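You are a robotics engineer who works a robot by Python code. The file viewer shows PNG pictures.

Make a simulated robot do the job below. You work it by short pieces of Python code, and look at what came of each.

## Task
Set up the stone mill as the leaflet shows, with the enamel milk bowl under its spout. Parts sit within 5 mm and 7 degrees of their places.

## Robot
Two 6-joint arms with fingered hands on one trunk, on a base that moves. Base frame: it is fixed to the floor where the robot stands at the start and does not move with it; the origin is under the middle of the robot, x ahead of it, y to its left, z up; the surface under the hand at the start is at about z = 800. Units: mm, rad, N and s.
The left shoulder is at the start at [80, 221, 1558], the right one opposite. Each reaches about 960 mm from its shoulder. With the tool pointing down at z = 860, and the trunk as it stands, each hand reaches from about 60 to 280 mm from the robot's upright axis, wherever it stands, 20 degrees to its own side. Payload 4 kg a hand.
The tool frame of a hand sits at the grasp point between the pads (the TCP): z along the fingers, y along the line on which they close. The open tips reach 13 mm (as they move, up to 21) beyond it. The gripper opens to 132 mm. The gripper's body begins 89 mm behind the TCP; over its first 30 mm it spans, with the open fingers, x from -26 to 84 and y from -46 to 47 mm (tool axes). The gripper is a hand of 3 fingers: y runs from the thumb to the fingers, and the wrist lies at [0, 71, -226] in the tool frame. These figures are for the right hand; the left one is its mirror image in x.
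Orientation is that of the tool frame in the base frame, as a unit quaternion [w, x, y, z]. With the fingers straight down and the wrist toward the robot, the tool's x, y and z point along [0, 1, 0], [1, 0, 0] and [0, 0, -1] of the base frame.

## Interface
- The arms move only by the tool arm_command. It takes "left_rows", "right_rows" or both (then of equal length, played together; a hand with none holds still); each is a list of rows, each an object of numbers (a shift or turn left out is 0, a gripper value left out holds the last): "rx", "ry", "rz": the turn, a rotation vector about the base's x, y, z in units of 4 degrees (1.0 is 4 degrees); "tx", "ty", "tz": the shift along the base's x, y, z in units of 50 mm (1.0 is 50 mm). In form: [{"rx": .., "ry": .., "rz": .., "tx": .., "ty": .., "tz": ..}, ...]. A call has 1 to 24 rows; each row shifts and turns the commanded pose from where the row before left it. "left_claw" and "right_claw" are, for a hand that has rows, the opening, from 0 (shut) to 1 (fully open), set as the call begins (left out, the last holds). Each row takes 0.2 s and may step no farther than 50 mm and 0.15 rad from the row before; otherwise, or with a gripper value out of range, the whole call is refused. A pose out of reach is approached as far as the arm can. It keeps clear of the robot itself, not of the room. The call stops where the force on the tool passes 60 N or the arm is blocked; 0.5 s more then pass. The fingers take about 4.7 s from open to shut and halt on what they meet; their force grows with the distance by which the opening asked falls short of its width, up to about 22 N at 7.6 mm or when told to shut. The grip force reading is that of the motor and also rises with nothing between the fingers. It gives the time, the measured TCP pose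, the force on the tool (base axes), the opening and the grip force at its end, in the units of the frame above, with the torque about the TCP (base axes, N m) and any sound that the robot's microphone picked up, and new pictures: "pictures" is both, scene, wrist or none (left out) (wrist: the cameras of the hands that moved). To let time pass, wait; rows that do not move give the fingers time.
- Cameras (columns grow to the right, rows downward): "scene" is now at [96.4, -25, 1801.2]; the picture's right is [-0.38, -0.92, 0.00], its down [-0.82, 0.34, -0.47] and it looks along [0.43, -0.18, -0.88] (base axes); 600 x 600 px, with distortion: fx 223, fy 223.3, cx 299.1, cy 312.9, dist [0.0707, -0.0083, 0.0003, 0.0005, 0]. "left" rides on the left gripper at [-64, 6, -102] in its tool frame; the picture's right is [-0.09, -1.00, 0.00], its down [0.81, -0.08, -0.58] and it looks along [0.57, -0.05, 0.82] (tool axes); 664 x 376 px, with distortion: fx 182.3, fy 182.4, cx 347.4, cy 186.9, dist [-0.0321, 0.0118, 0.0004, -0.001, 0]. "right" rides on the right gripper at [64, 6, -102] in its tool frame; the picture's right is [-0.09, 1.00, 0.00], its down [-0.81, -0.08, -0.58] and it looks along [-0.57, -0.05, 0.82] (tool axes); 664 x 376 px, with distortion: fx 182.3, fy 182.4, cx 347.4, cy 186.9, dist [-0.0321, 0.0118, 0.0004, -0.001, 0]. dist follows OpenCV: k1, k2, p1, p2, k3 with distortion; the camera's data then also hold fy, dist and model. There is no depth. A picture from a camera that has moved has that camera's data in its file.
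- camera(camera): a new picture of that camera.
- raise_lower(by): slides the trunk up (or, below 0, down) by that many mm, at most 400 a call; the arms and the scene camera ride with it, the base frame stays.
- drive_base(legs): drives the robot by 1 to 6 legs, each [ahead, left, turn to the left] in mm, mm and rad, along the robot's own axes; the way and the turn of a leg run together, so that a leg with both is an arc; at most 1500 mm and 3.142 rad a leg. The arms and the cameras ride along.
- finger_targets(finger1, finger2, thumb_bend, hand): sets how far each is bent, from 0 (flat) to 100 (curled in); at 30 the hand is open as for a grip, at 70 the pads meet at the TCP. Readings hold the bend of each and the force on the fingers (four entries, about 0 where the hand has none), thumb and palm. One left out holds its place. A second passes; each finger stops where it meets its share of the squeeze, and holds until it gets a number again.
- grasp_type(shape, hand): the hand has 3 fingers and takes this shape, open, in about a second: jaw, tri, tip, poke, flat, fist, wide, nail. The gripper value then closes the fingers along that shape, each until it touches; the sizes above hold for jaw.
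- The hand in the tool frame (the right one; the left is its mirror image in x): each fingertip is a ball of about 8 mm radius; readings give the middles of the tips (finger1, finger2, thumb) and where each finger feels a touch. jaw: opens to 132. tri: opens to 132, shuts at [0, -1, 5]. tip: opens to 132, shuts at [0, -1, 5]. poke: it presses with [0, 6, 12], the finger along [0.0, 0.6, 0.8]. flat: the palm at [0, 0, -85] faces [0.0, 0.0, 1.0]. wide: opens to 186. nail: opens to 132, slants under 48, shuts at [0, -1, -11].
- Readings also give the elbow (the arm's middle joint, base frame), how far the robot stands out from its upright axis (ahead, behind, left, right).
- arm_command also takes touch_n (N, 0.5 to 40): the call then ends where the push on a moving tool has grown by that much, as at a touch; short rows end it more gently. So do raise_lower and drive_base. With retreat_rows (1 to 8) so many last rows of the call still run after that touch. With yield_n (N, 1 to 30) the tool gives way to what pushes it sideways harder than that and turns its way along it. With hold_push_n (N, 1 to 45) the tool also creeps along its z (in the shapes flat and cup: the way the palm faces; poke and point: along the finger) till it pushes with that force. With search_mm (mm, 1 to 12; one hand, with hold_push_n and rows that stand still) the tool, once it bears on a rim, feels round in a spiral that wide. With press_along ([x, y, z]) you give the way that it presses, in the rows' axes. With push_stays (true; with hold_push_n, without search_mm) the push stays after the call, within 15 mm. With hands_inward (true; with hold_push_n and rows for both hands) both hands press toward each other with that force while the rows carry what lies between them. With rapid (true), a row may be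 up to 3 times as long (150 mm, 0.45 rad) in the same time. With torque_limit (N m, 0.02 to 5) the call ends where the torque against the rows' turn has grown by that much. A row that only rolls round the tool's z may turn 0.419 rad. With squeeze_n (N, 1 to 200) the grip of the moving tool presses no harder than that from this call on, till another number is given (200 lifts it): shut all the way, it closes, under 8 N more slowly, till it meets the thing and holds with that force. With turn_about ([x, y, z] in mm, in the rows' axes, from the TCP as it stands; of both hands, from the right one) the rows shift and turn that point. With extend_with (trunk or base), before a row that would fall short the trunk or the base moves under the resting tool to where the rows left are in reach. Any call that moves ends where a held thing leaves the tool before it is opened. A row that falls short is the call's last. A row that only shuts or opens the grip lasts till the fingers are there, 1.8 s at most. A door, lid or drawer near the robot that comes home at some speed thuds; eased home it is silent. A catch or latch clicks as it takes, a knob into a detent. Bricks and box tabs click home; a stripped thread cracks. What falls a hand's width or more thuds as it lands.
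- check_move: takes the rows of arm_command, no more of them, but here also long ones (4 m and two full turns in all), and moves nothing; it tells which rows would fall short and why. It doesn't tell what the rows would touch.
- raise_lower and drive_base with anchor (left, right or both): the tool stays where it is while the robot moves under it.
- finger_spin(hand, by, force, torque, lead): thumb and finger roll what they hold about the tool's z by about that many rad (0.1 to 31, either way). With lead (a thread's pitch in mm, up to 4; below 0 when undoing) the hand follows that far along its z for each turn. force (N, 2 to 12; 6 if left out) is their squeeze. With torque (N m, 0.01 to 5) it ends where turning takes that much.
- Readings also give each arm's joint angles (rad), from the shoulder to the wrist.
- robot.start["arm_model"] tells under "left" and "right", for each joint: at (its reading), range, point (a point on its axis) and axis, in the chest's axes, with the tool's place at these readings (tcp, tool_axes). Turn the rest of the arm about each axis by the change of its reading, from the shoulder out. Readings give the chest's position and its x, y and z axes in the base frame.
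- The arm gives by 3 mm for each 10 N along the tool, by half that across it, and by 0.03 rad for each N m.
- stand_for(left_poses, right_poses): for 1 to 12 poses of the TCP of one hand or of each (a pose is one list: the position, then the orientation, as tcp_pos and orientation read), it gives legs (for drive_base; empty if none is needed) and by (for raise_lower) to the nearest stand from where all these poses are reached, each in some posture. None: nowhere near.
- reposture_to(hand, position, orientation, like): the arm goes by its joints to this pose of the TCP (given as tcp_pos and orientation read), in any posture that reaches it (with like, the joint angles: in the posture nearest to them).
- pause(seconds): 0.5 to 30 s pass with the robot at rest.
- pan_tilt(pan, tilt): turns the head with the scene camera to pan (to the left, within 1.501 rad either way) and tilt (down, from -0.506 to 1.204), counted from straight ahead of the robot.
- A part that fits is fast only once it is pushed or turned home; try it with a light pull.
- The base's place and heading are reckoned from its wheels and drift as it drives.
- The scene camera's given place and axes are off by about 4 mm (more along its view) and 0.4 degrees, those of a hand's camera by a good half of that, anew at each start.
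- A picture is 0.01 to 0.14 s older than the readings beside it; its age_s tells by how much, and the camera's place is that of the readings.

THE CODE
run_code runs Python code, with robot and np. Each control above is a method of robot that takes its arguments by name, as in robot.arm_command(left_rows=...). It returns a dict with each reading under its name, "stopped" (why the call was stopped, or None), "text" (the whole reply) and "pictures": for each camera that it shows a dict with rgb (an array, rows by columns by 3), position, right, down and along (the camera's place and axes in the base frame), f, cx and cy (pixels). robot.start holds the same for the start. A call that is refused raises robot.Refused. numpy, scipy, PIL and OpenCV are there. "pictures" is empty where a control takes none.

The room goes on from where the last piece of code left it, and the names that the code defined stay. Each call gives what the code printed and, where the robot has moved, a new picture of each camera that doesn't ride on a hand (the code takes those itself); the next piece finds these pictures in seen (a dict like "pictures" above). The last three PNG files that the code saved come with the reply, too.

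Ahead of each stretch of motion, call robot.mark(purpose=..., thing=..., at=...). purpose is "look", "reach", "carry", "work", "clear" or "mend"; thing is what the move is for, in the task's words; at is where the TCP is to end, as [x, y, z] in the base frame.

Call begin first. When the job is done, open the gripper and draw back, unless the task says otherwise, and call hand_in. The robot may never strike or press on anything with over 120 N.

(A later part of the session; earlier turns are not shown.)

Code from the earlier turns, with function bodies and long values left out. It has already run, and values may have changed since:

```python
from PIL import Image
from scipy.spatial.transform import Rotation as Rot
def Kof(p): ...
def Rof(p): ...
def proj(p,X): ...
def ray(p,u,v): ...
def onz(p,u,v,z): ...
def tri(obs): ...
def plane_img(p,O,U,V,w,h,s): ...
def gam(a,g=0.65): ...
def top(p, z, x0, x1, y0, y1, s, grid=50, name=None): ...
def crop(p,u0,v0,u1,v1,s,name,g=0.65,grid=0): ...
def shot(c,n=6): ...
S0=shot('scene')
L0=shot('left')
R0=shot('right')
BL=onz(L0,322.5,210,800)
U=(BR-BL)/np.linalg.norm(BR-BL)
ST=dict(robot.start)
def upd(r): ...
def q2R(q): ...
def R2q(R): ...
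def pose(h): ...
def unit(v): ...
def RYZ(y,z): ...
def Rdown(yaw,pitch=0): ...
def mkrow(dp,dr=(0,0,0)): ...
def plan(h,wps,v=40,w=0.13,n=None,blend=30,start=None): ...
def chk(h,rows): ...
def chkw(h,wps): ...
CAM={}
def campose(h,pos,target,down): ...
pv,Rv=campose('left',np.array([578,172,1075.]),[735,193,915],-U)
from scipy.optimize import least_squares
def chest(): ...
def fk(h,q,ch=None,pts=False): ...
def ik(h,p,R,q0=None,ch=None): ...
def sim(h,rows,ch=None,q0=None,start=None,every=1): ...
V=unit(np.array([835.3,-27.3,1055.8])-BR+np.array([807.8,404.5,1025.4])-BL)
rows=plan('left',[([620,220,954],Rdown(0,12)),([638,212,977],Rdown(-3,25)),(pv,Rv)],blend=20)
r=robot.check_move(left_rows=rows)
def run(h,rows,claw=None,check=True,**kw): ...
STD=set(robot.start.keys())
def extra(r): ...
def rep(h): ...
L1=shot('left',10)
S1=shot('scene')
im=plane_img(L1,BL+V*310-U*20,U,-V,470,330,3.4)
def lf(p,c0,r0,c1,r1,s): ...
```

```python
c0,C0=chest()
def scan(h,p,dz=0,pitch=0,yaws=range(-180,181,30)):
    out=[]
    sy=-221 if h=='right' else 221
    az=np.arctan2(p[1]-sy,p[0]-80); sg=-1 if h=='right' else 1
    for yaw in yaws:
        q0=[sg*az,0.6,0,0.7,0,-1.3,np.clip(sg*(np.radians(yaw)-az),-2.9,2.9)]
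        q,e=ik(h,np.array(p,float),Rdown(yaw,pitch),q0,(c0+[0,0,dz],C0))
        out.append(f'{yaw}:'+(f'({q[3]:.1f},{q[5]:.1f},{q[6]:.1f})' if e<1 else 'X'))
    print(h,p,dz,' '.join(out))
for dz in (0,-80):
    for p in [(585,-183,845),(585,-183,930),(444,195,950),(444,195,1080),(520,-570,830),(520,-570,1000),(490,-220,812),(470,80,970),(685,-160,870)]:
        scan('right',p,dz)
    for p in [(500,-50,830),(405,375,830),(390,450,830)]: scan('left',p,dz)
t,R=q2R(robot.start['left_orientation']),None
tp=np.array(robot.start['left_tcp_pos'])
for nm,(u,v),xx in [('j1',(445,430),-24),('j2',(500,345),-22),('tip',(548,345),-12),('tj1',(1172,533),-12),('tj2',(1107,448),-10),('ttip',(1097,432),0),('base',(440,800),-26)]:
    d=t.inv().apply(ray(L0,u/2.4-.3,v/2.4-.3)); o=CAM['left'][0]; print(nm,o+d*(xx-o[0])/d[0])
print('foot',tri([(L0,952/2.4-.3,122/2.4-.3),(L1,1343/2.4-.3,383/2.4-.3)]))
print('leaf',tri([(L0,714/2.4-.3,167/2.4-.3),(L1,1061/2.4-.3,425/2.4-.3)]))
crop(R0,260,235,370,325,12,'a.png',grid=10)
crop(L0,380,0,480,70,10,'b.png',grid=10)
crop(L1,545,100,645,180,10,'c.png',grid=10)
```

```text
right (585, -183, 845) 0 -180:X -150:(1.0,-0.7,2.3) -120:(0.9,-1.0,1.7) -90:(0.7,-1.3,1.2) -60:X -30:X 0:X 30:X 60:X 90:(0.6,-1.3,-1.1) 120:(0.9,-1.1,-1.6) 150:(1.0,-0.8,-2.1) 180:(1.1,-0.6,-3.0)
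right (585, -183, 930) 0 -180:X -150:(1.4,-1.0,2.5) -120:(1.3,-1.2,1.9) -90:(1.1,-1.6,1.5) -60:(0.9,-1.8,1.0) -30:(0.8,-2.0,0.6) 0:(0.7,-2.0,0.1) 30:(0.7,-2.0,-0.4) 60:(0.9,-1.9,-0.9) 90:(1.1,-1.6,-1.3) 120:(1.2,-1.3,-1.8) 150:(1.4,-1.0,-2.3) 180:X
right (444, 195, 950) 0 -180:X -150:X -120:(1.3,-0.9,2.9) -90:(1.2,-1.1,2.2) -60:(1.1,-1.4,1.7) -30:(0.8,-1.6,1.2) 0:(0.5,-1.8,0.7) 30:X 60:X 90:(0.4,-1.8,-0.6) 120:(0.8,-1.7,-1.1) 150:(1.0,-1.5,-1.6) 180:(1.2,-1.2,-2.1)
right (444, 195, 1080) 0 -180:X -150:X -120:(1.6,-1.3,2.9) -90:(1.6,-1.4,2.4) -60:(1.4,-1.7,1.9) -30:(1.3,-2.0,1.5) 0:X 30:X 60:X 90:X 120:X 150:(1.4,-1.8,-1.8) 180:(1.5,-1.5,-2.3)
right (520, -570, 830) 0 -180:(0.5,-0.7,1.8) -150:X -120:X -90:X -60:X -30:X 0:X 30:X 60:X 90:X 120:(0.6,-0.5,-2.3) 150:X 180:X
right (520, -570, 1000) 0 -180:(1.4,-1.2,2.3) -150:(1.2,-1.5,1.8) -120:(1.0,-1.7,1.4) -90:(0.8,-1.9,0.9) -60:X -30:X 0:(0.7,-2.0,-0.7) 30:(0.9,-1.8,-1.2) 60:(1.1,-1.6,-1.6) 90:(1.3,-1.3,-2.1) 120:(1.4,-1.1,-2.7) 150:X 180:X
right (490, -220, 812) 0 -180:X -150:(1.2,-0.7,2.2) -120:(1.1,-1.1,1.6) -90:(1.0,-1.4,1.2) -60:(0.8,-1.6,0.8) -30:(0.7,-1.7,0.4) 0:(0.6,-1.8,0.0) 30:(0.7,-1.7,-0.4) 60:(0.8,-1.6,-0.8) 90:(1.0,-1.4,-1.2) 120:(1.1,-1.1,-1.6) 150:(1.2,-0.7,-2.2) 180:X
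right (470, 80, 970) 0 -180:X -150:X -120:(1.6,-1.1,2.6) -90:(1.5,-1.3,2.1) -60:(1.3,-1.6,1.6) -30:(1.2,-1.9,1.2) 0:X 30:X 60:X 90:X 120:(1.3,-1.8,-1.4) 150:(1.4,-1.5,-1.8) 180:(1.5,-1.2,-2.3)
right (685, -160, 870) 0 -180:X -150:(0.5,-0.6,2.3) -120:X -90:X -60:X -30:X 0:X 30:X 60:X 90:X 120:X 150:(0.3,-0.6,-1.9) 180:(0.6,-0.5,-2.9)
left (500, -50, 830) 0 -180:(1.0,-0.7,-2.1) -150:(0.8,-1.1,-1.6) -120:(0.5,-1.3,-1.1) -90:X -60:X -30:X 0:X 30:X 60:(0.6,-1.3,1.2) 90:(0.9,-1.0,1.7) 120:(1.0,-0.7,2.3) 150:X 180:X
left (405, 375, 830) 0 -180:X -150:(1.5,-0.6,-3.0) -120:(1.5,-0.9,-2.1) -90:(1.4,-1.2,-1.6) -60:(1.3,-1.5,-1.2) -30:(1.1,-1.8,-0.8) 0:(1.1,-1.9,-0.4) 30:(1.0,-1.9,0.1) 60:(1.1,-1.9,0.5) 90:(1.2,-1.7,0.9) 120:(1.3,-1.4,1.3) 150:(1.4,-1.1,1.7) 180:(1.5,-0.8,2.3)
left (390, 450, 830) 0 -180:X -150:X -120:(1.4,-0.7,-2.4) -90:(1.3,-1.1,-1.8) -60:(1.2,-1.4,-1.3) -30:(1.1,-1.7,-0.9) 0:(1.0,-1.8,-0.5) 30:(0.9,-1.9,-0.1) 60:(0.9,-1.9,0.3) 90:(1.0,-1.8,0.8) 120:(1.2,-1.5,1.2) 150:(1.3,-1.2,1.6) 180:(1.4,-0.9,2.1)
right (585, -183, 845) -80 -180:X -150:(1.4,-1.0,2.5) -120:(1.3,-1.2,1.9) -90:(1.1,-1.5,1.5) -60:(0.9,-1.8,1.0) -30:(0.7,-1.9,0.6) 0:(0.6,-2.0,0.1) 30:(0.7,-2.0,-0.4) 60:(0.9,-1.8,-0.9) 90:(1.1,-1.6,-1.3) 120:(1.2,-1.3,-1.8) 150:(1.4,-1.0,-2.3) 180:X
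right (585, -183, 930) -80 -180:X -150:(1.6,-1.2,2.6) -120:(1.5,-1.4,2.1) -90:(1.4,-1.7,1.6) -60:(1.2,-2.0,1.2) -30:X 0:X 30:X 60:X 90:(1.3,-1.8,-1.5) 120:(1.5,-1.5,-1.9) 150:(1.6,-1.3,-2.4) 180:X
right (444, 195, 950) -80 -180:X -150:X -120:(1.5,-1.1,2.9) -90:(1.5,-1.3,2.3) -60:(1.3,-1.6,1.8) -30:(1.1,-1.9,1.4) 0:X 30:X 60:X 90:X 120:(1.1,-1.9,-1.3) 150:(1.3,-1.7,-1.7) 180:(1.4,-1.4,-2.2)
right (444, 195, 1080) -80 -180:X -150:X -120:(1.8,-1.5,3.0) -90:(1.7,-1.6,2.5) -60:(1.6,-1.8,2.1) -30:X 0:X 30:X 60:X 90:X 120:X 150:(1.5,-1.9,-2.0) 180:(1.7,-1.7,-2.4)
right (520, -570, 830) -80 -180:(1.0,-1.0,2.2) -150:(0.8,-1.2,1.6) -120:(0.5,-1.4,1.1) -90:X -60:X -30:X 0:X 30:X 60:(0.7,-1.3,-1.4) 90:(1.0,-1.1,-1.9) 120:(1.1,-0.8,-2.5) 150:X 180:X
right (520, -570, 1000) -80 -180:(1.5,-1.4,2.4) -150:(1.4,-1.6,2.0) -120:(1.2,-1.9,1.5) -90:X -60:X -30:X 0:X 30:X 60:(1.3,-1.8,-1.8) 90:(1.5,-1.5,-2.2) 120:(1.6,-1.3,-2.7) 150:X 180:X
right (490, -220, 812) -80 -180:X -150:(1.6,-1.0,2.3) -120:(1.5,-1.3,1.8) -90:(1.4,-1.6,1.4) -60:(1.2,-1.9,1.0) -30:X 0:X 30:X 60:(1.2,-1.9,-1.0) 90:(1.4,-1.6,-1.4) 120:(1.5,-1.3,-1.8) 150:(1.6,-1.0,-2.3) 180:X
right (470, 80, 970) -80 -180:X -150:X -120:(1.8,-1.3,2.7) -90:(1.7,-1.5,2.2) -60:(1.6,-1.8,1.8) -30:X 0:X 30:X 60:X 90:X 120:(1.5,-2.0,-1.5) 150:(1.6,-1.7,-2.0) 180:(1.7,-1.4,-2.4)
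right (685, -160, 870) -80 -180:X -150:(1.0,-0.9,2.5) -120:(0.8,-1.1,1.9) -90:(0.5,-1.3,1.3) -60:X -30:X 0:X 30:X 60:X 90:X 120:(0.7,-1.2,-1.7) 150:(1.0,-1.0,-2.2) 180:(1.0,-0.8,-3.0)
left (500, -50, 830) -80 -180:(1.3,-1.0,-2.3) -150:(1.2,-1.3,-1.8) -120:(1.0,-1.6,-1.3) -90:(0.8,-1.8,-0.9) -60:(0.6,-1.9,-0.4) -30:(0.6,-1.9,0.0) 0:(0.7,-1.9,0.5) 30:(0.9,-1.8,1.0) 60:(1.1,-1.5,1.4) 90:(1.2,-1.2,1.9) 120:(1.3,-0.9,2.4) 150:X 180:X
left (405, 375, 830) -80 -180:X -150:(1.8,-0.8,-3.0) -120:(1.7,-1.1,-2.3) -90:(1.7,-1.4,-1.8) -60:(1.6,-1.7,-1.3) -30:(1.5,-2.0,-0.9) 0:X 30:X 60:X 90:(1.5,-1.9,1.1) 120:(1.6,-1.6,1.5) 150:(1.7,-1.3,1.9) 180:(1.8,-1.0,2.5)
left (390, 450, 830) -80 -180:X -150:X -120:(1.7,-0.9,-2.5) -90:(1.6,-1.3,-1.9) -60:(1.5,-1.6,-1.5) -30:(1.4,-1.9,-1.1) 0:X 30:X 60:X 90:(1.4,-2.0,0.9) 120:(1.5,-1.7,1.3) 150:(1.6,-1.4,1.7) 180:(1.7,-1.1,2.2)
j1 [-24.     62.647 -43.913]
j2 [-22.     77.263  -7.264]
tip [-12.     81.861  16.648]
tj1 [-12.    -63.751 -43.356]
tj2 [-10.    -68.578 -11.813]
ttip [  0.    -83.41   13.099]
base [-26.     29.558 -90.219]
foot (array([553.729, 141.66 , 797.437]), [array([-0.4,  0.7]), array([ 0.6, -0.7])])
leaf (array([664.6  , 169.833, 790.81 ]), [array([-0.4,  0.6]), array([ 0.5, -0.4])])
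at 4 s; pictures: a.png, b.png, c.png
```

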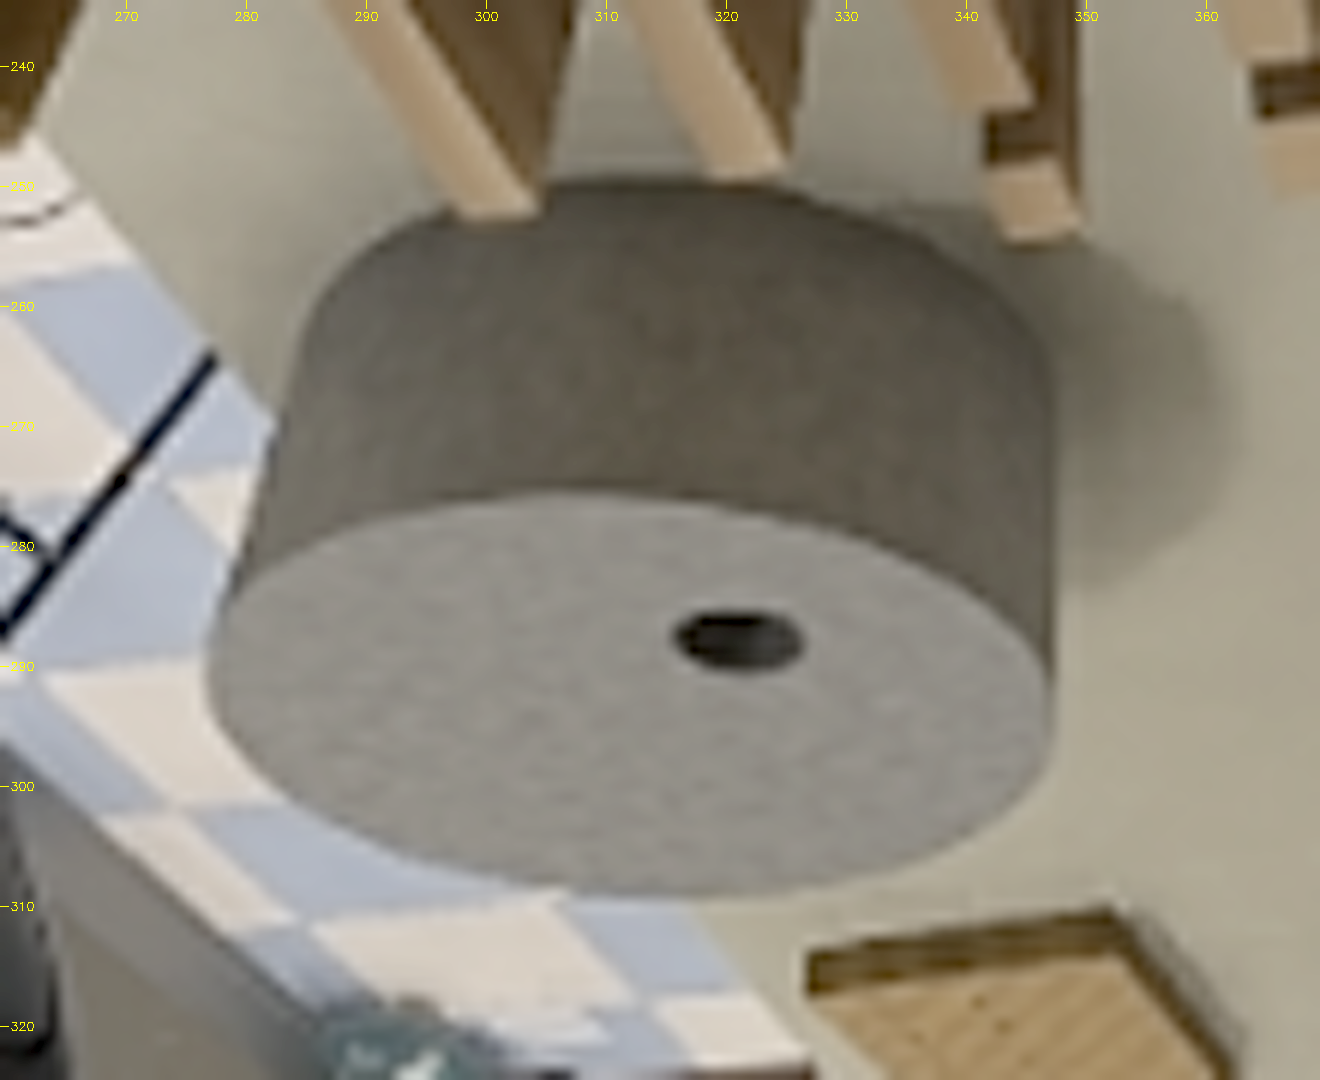

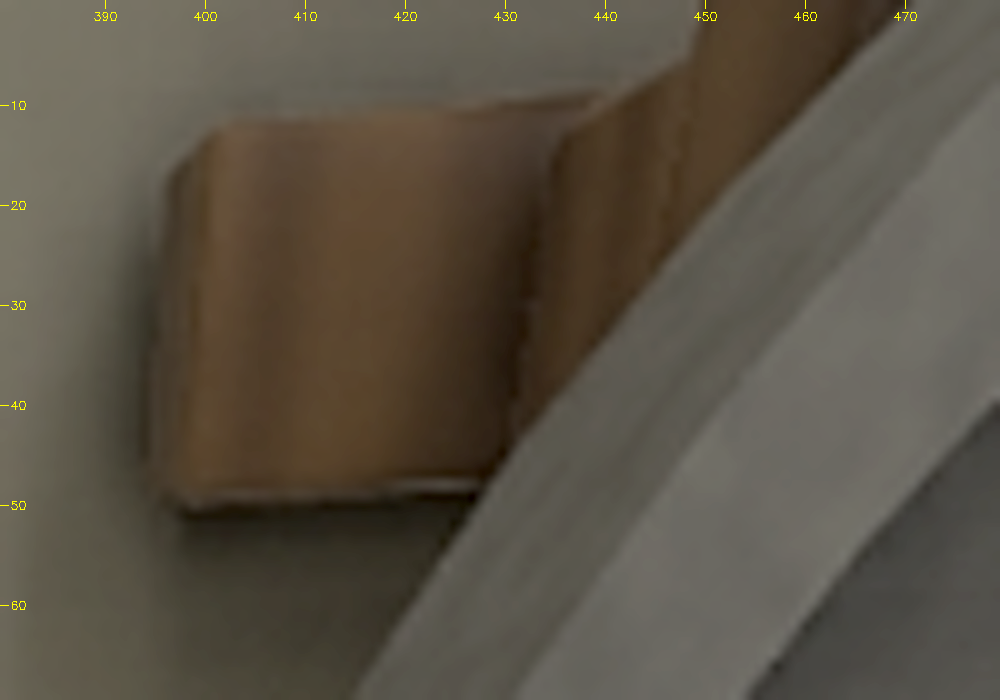

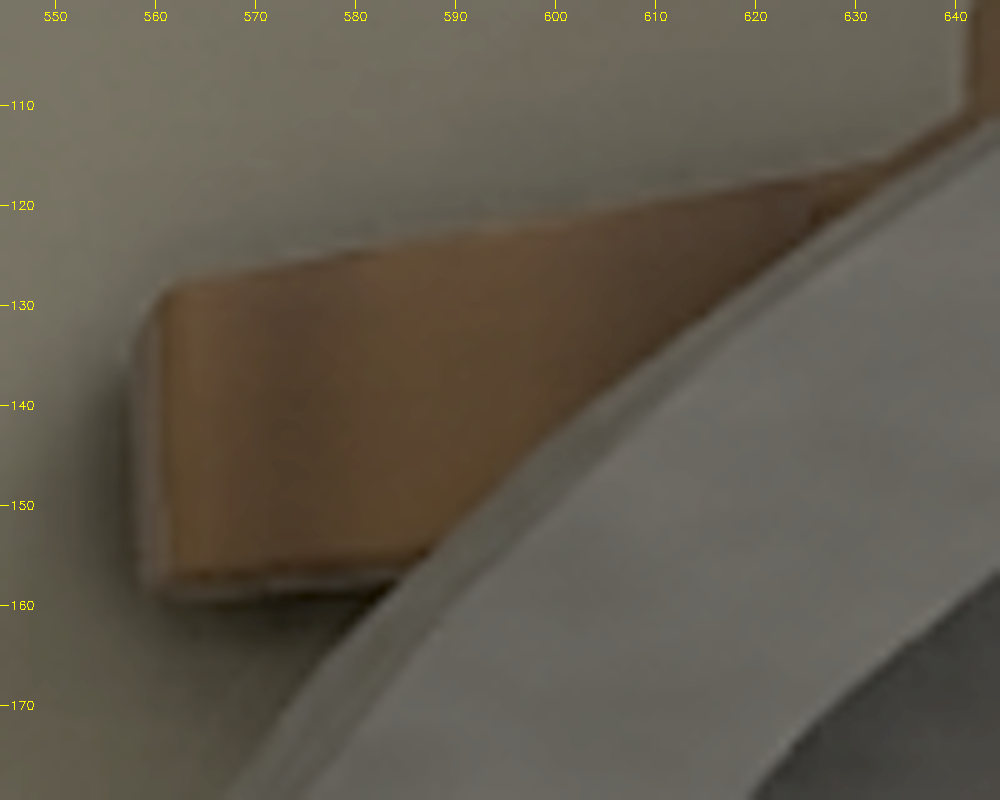

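```python
def circ(P2):
    P2=np.array(P2)[:,:2]; c=P2.mean(0)
    s=least_squares(lambda x:np.linalg.norm(P2-x[:2],axis=1)-x[2],[c[0],c[1],np.linalg.norm(P2-c,axis=1).mean()])
    return s.x.round(1),round(float(np.sqrt((s.fun**2).mean())),2)
def cp(pts,u0,v0,s): return [(u0+(a+.5)/s-.5,v0+(b+.5)/s-.5) for a,b in pts]
tp_=cp([(207,665),(260,570),(400,510),(570,491),(750,510),(900,560),(1010,630),(1053,710),(1020,790),(900,860),(700,897),(500,880),(330,820),(240,750)],260,235,12)
bt_=cp([(310,320),(370,250),(450,210),(620,178),(820,200),(930,240),(1010,300),(1050,360)],260,235,12)
for z in (785,790,795,800): print('bot',z,circ([onz(R0,u,v,z) for u,v in bt_]))
for z in (850,855,860,865,870): print('top',z,circ([onz(R0,u,v,z) for u,v in tp_]),onz(R0,*cp([(739,640)],260,235,12)[0],z))
bed=cp([(1135,400),(1180,325),(1250,250),(1350,170),(1450,110),(1560,60),(1250,575),(1350,560),(1450,528),(1550,487)],0,0,2.4)
for z in (920,930,935,940): print('bed',z,circ([onz(L0,u,v,z) for u,v in bed]),onz(L0,1395/2.4-.3,395/2.4-.3,z))
beds=cp([(521,900),(550,810),(620,755),(700,735),(770,770),(800,845),(770,930),(700,990),(630,1005),(550,975)],120,240,7)
for z in (920,930,935,940): print('bedS',z,circ([onz(S0,u,v,z) for u,v in beds]))
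top(S1,790,200,800,-150,750,1.7,50,'a.png')
```

```text
bot 785 (array([ 487.8, -585.5,   80.4]), 0.4)
bot 790 (array([ 490.1, -577.2,   78.8]), 0.39)
bot 795 (array([ 492.4, -568.9,   77.3]), 0.38)
bot 800 (array([ 494.7, -560.7,   75.7]), 0.37)
top 850 (array([ 487.2, -580.6,   79.4]), 0.78) [ 512.802 -552.89   850.   ]
top 855 (array([ 490.3, -569.7,   77.4]), 0.76) [ 515.227 -542.682  855.   ]
top 860 (array([ 493.4, -558.8,   75.3]), 0.74) [ 517.652 -532.473  860.   ]
top 865 (array([ 496.5, -547.9,   73.3]), 0.72) [ 520.078 -522.265  865.   ]
top 870 (array([ 499.6, -537. ,   71.3]), 0.7) [ 522.503 -512.056  870.   ]
bed 920 (array([415.8, 205.8,  87.2]), 0.34) [418.437 203.54  920.   ]
bed 930 (array([431.2, 201.7,  80.2]), 0.31) [433.612 199.651 930.   ]
bed 935 (array([438.8, 199.7,  76.6]), 0.3) [441.199 197.707 935.   ]
bed 940 (array([446.5, 197.6,  73.1]), 0.28) [448.786 195.763 940.   ]
bedS 920 (array([447.7, 190.6,  75.8]), 0.75)
bedS 930 (array([443.7, 188.2,  74.9]), 0.74)
bedS 935 (array([441.7, 187. ,  74.5]), 0.74)
bedS 940 (array([439.7, 185.7,  74. ]), 0.73)
at 4 s; pictures: a.png
```

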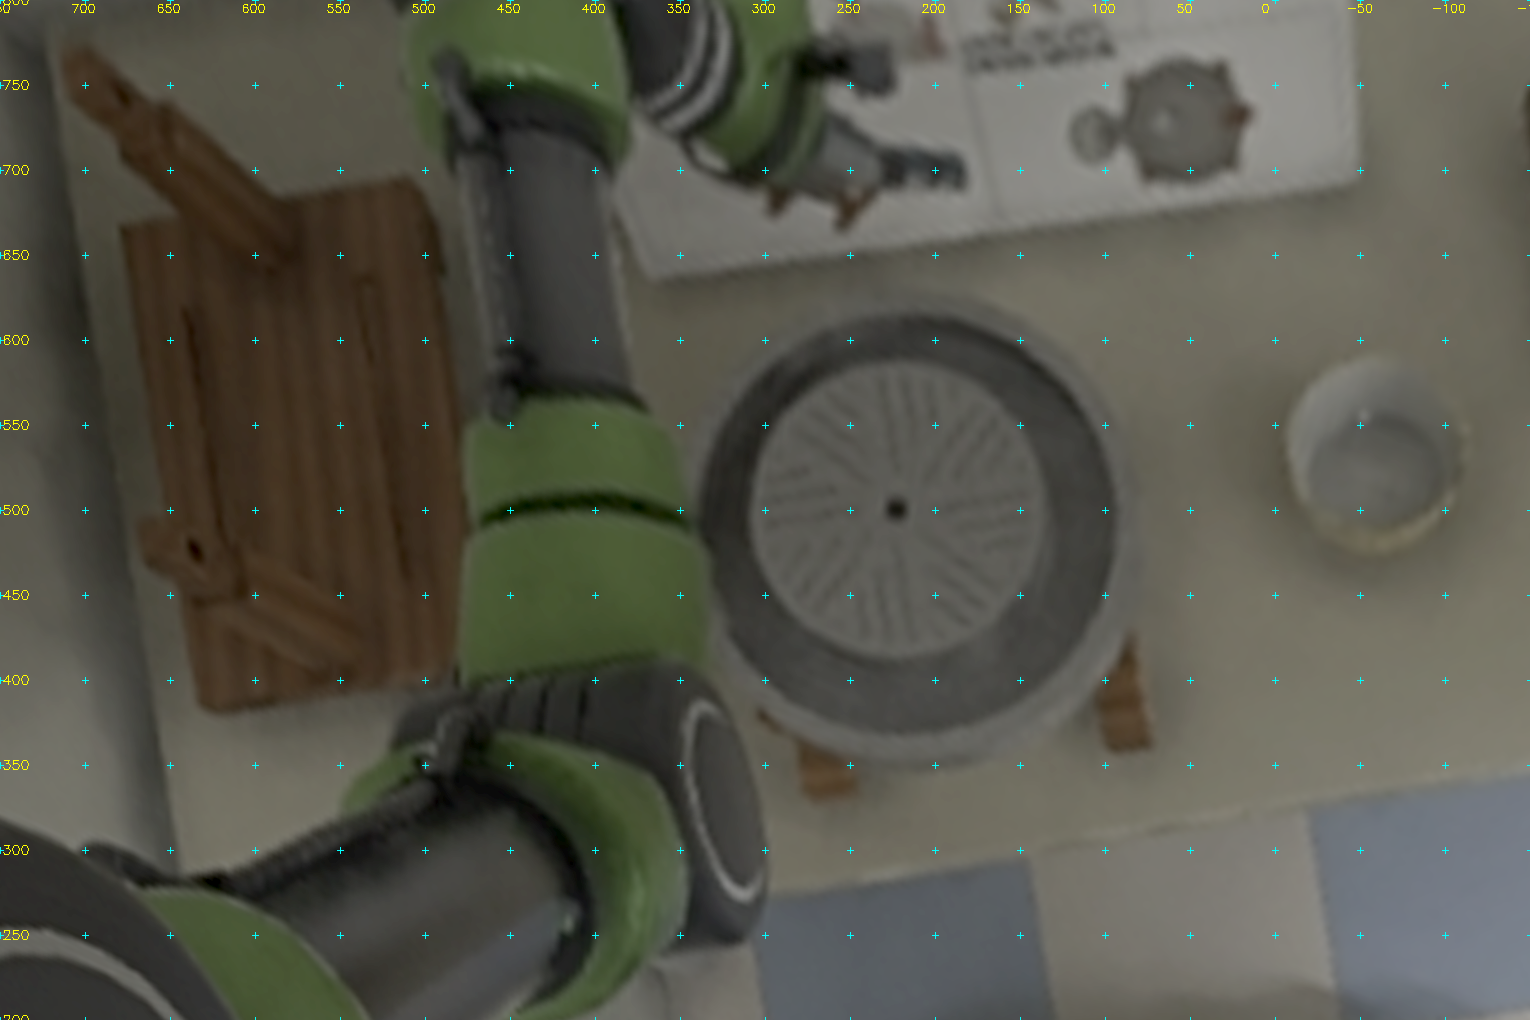

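```python
rowsR=plan('right',[([598,-210,936],Rdown(25,0)*Rot.from_euler('x',-3,degrees=True)),([592,-197,930],Rdown(70)),([585,-182,915],Rdown(130))],w=0.135)
rowsL=plan('left',[([575,285,1030],Rdown(-48,52)),([432,385,1030],Rdown(-80,45))],n=len(rowsR))
print(len(rowsR))
sim('right',rowsR,every=3);chk('right',rowsR);sim('left',rowsL,every=3);chk('left',rowsL)
```

```text
19
0 [ 600. -219.  941.] [-0.01  0.7   0.    0.6  -0.04 -1.99 -0.06] 0.0
3 [ 598. -210.  936.] [-0.06  0.61  0.    0.76 -0.24 -1.97 -0.4 ] 0.0
6 [ 595. -204.  933.] [-0.12  0.57  0.    0.82 -0.44 -1.89 -0.73] 0.0
9 [ 592. -197.  930.] [-0.17  0.5   0.    0.91 -0.6  -1.77 -1.05] 0.0
12 [ 590. -192.  925.] [-0.19  0.41  0.    1.04 -0.68 -1.6  -1.36] 0.0
15 [ 587. -186.  919.] [-0.21  0.32  0.    1.16 -0.7  -1.38 -1.66] 0.0
18 [ 585. -182.  915.] [-0.2   0.25  0.    1.24 -0.65 -1.2  -1.92] 0.0
every row is in reach
right fingertips at the last pose, as now bent (base frame): [[526.0, -133.0, 912.0], [545.0, -118.0, 912.0], [631.0, -240.0, 913.0]]
0 [655. 184. 994.] [ 0.16  0.28  0.    1.31  0.39 -1.59 -0.53] 0.0
3 [ 627.  220. 1007.] [ 0.23  0.23  0.    1.44  0.31 -1.65 -0.76] 0.0
6 [ 598.  256. 1020.] [ 0.32  0.18  0.    1.55  0.24 -1.69 -0.99] 0.0
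9 [ 564.  292. 1029.] [ 0.41  0.15  0.    1.63  0.19 -1.71 -1.25] 0.0
12 [ 518.  325. 1030.] [ 0.52  0.14  0.    1.66  0.16 -1.79 -1.54] 0.0
15 [ 470.  358. 1030.] [ 0.61  0.14  0.    1.67  0.12 -1.84 -1.83] 0.0
18 [ 432.  385. 1030.] [ 0.69  0.14  0.    1.68  0.08 -1.86 -2.06] 0.0
every row is in reach
left fingertips at the last pose, as now bent (base frame): [[431.0, 328.0, 1079.0], [455.0, 332.0, 1079.0], [424.0, 434.0, 974.0]]
at 4 s; pictures: scene
```

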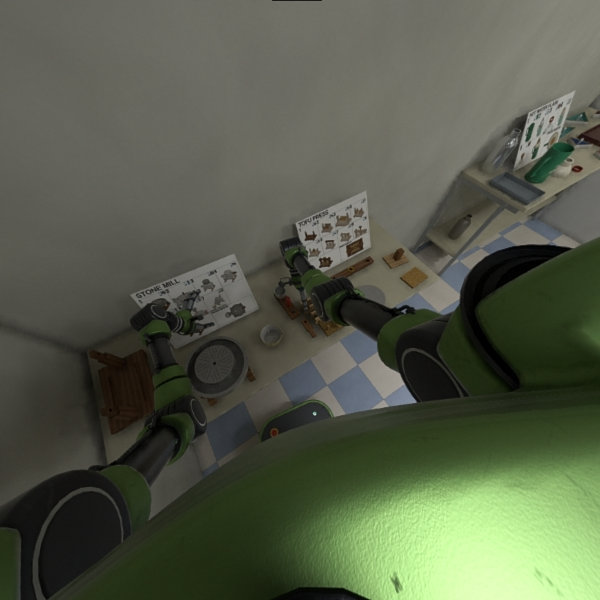

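```python
robot.mark(purpose='reach',thing='pivot pin of the stone mill',at=[585,-182,915])
r=upd(robot.arm_command(left_rows=rowsL,right_rows=rowsR,right_claw=0.22));extra(r);rep('right');rep('left')
R1=shot('right');L2=shot('left');S2=shot('scene')
crop(R1,0,0,664,376,2.4,'r.png');crop(L2,0,0,664,376,2.4,'l.png')
top(S2,800,250,900,-900,750,1.0,100,'top.png')
```

```text
t 9.1 stop: None right [ 583.4 -181.7  917.8] y [-0.645  0.765  0.004] z [-0.003  0.003 -1.   ] 
  F [0.5, 0.1, -0.2] T [0.02, 0.01, -0.02] w 28.1 gf 0.1 ff [0.1, 0.1, 0.0, 0.0, 0.0, 0.0] 
  q [-0.197, 0.243, 0.0, 1.265, -0.642, -1.208, -1.93] tips [[12.4, 22.6, 5.1], [-12.4, 22.9, 4.3], [0.0, -23.7, 4.0]] chest [3.1, 1.1, 1556.8]
t 9.1 stop: None left [ 434.9  386.2 1030.7] y [ 0.124 -0.694  0.709] z [ 0.121 -0.699 -0.705] 
  F [-1.1, 0.4, -0.3] T [0.0, 0.01, -0.03] w 132.0 gf 0.1 ff [0.1, 0.1, 0.0, 0.0, 0.1, 0.0] 
  q [0.686, 0.141, 0.0, 1.681, 0.082, -1.866, -2.059] tips [[-11.1, 74.6, 5.0], [12.8, 74.2, 4.9], [0.1, -75.3, 4.5]] chest [3.1, 1.1, 1556.8]
at 9 s; pictures: scene, r.png, l.png, top.png
```

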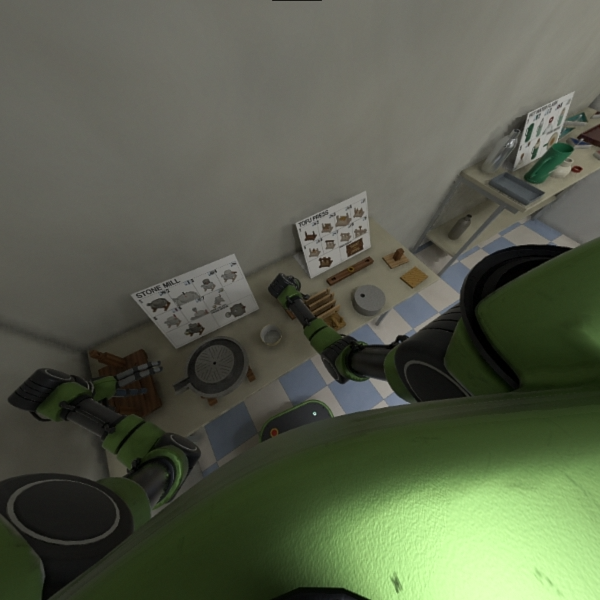

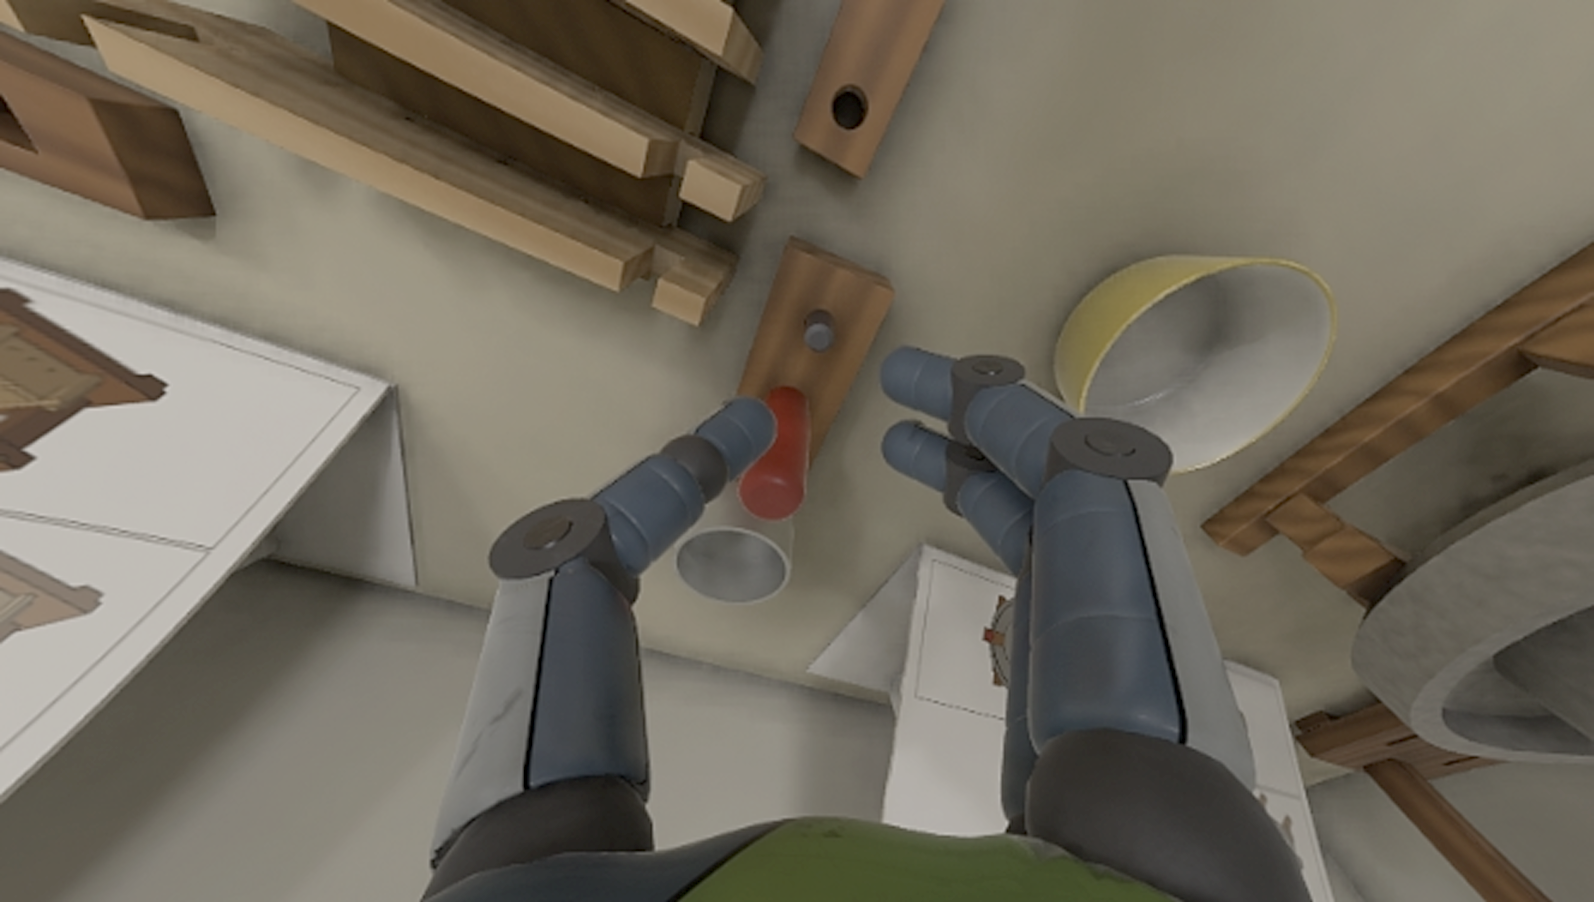

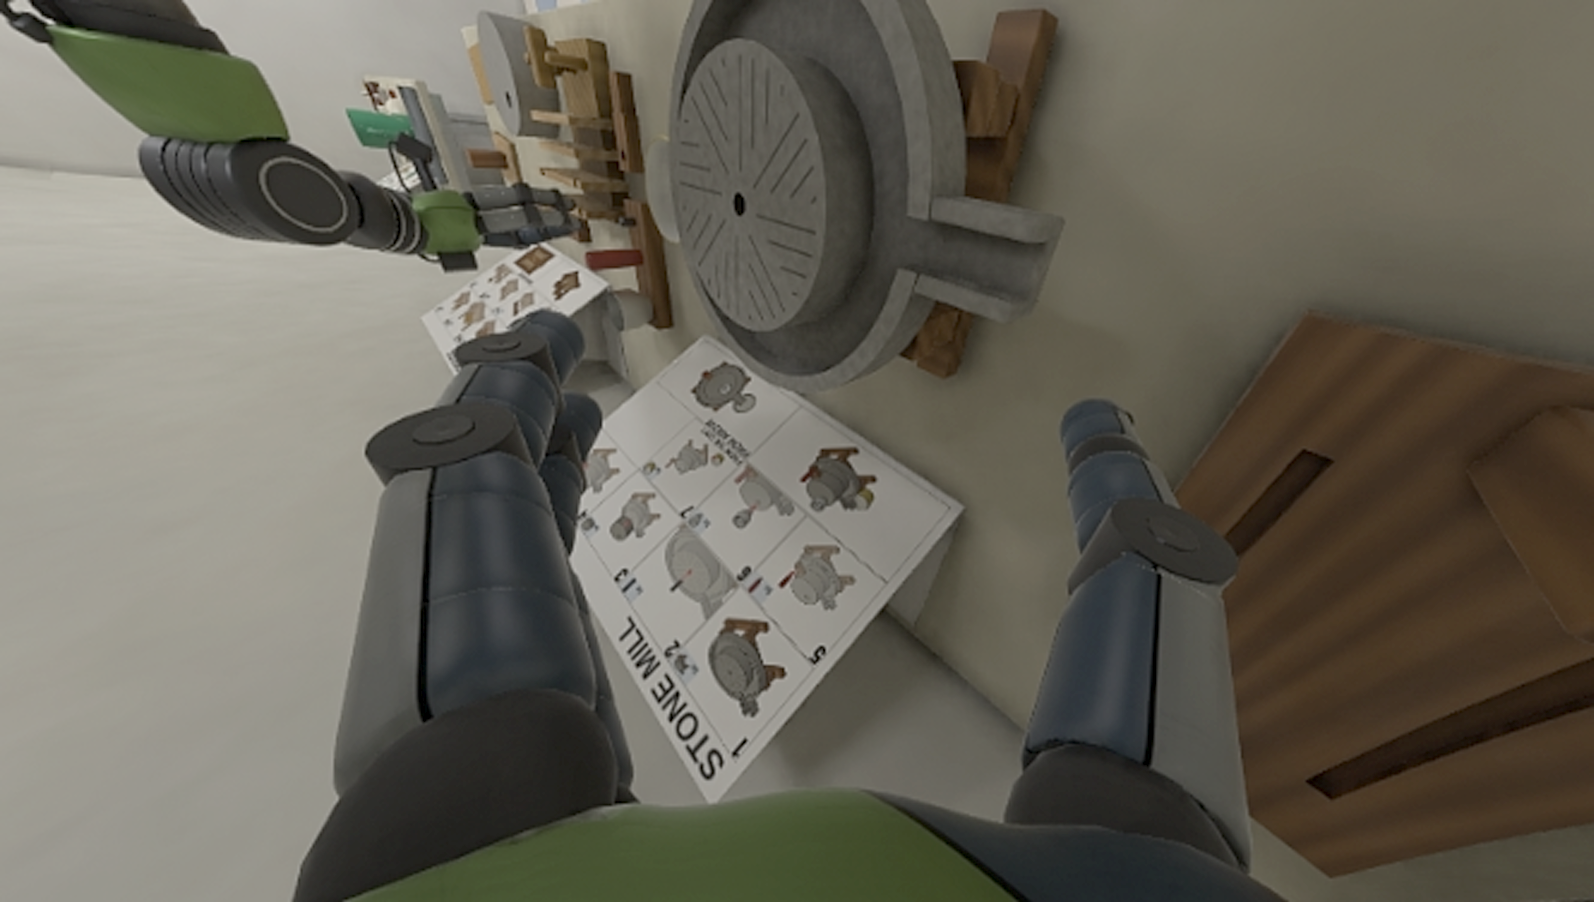

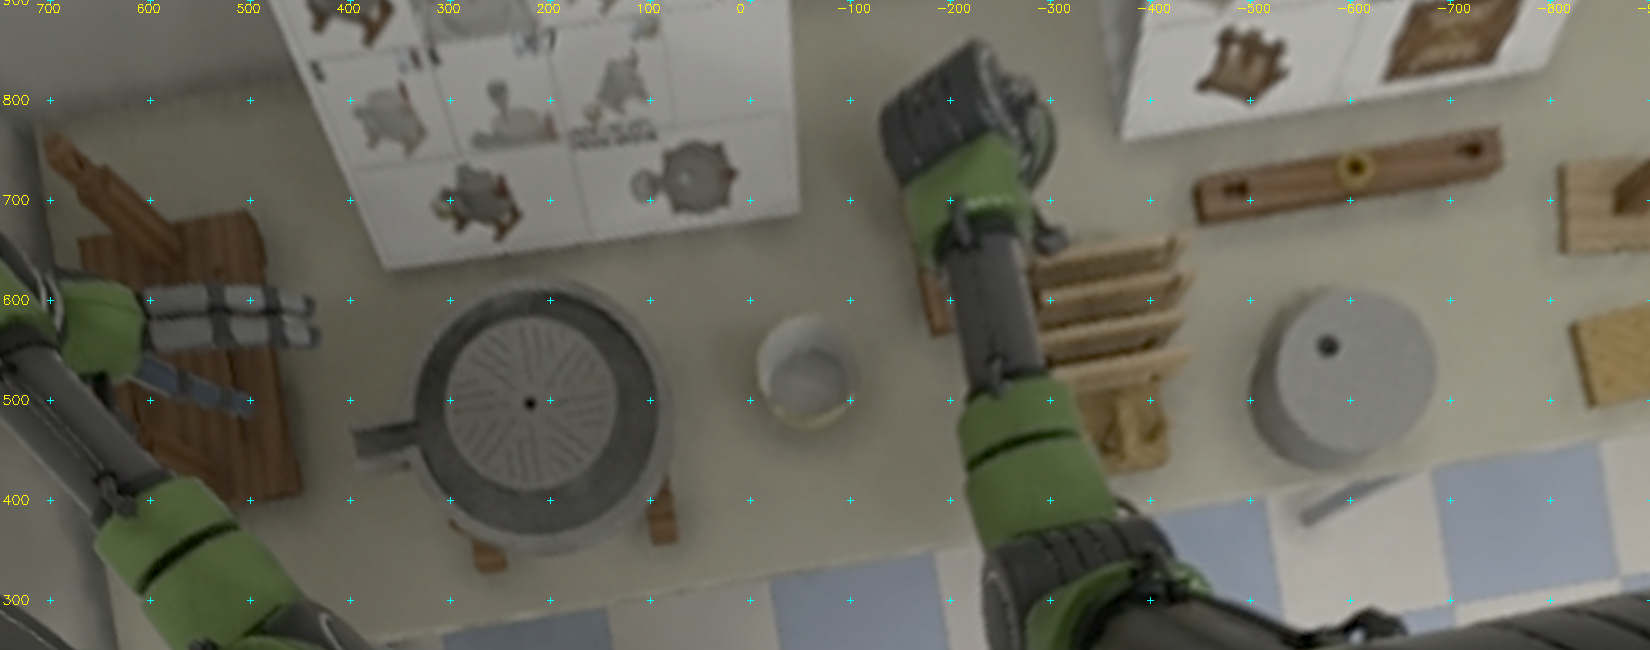

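```python
def f24(a,b): return ((a+.5)/2.4-.5,(b+.5)/2.4-.5)
def T(nm,*o):
    X,res=tri([(p,)+f24(a,b) for p,a,b in o]); print(nm,X.round(1),[r.tolist() for r in res]); return X
T('pin top',(R0,789,229),(R1,818,336))
T('arm hole',(R0,667,310),(R1,850,107))
T('arm c1',(R0,697,266),(R1,860,178));T('arm c1 top',(R0,683,270),(R1,860,178));T('arm c2 top',(R0,708,329),(R1,795,137))
T('rack c1',(R0,721,180),(R1,893,290));T('rack c2',(R0,762,293),(R1,789,243))
T('grip top',(R0,915,204),(R1,771,493))
T('board c1',(R0,801,354),(R1,698,326));T('board c2',(R0,823,347),(R1,698,326));T('board c3',(R0,833,382),(R1,653,307))
T('board2',(R0,743,370),(R1,731,221))
T('beam',(R0,937,548),(R1,178,110));T('beam2',(R0,987,541),(R1,215,215))
T('leafc',(R0,1373,406),(R1,416,585))
T('bed hole',(L0,1395,395),(L2,739,204))
T('leaf BL',(L0,775,505),(L2,963,509));T('leaf BR',(L1,1072,58),(L2,706,336),(R1,921,543))
for h,p in (('right',R1),('left',L2)):
    t,R=pose(h); print(h,R.inv().apply(p['position']-t),((proj(p,t+R.apply(ST[h+'_fingertips']))+.5)*2.4-.5).round())
crop(R1,290,90,410,220,9,'a.png',grid=10);crop(R0,295,55,405,130,10,'b.png',grid=10);crop(L2,230,0,450,170,6,'c.png',grid=10)
```

```text
pin top [ 586.9 -185.   848.2] [[1.6, 1.9], [2.3, -0.1]]
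arm hole [ 518.  -218.3  826.1] [[1.3, 1.1], [2.2, -0.2]]
arm c1 [ 533.7 -201.8  811.4] [[1.0, 0.9], [1.5, -0.1]]
arm c1 top [ 532.5 -201.4  826.8] [[2.4, 2.2], [3.6, -0.1]]
arm c2 top [ 536.5 -229.4  827.8] [[1.2, 1.2], [2.2, -0.1]]
rack c1 [ 558.5 -166.   826.5] [[1.6, 1.7], [2.0, -0.1]]
rack c2 [ 567.5 -213.1  831.1] [[0.9, 1.0], [1.5, -0.1]]
grip top [ 630.5 -175.2  896.5] [[1.8, 2.7], [2.5, -0.3]]
board c1 [ 589.9 -223.   891. ] [[2.3, 3.3], [5.0, -0.2]]
board c2 [ 596.9 -225.   877.7] [[1.3, 1.8], [2.7, -0.2]]
board c3 [ 599.2 -239.9  878.7] [[0.9, 1.4], [2.2, -0.2]]
board2 [ 562.9 -230.9  878.7] [[1.1, 1.2], [2.2, -0.1]]
beam [ 662.4 -421.9  811.3] [[0.2, 0.6], [2.7, 0.5]]
beam2 [ 700.9 -418.6  810. ] [[0.1, 0.4], [1.3, 0.1]]
leafc [ 933.6 -321.8  808.6] [[0.8, 1.3], [1.5, -0.6]]
bed hole [438.3 198.4 933.2] [[0.2, -0.0], [0.0, 0.0]]
leaf BL [630.4 379.3 802.5] [[-0.5, 0.4], [0.1, -0.5]]
leaf BR [682.7 -37.9 805.9] [[-1.9, 1.5], [-0.5, -0.1], [0.7, -1.3]]
right [  62.341    5.224 -101.346] [[918. 367.]
 [918. 446.]
 [753. 423.]]
left [-63.982   6.794 -99.575] [[ 555.  363.]
 [ 579.  439.]
 [1094.  444.]]
at 9 s; pictures: a.png, b.png, c.png
```

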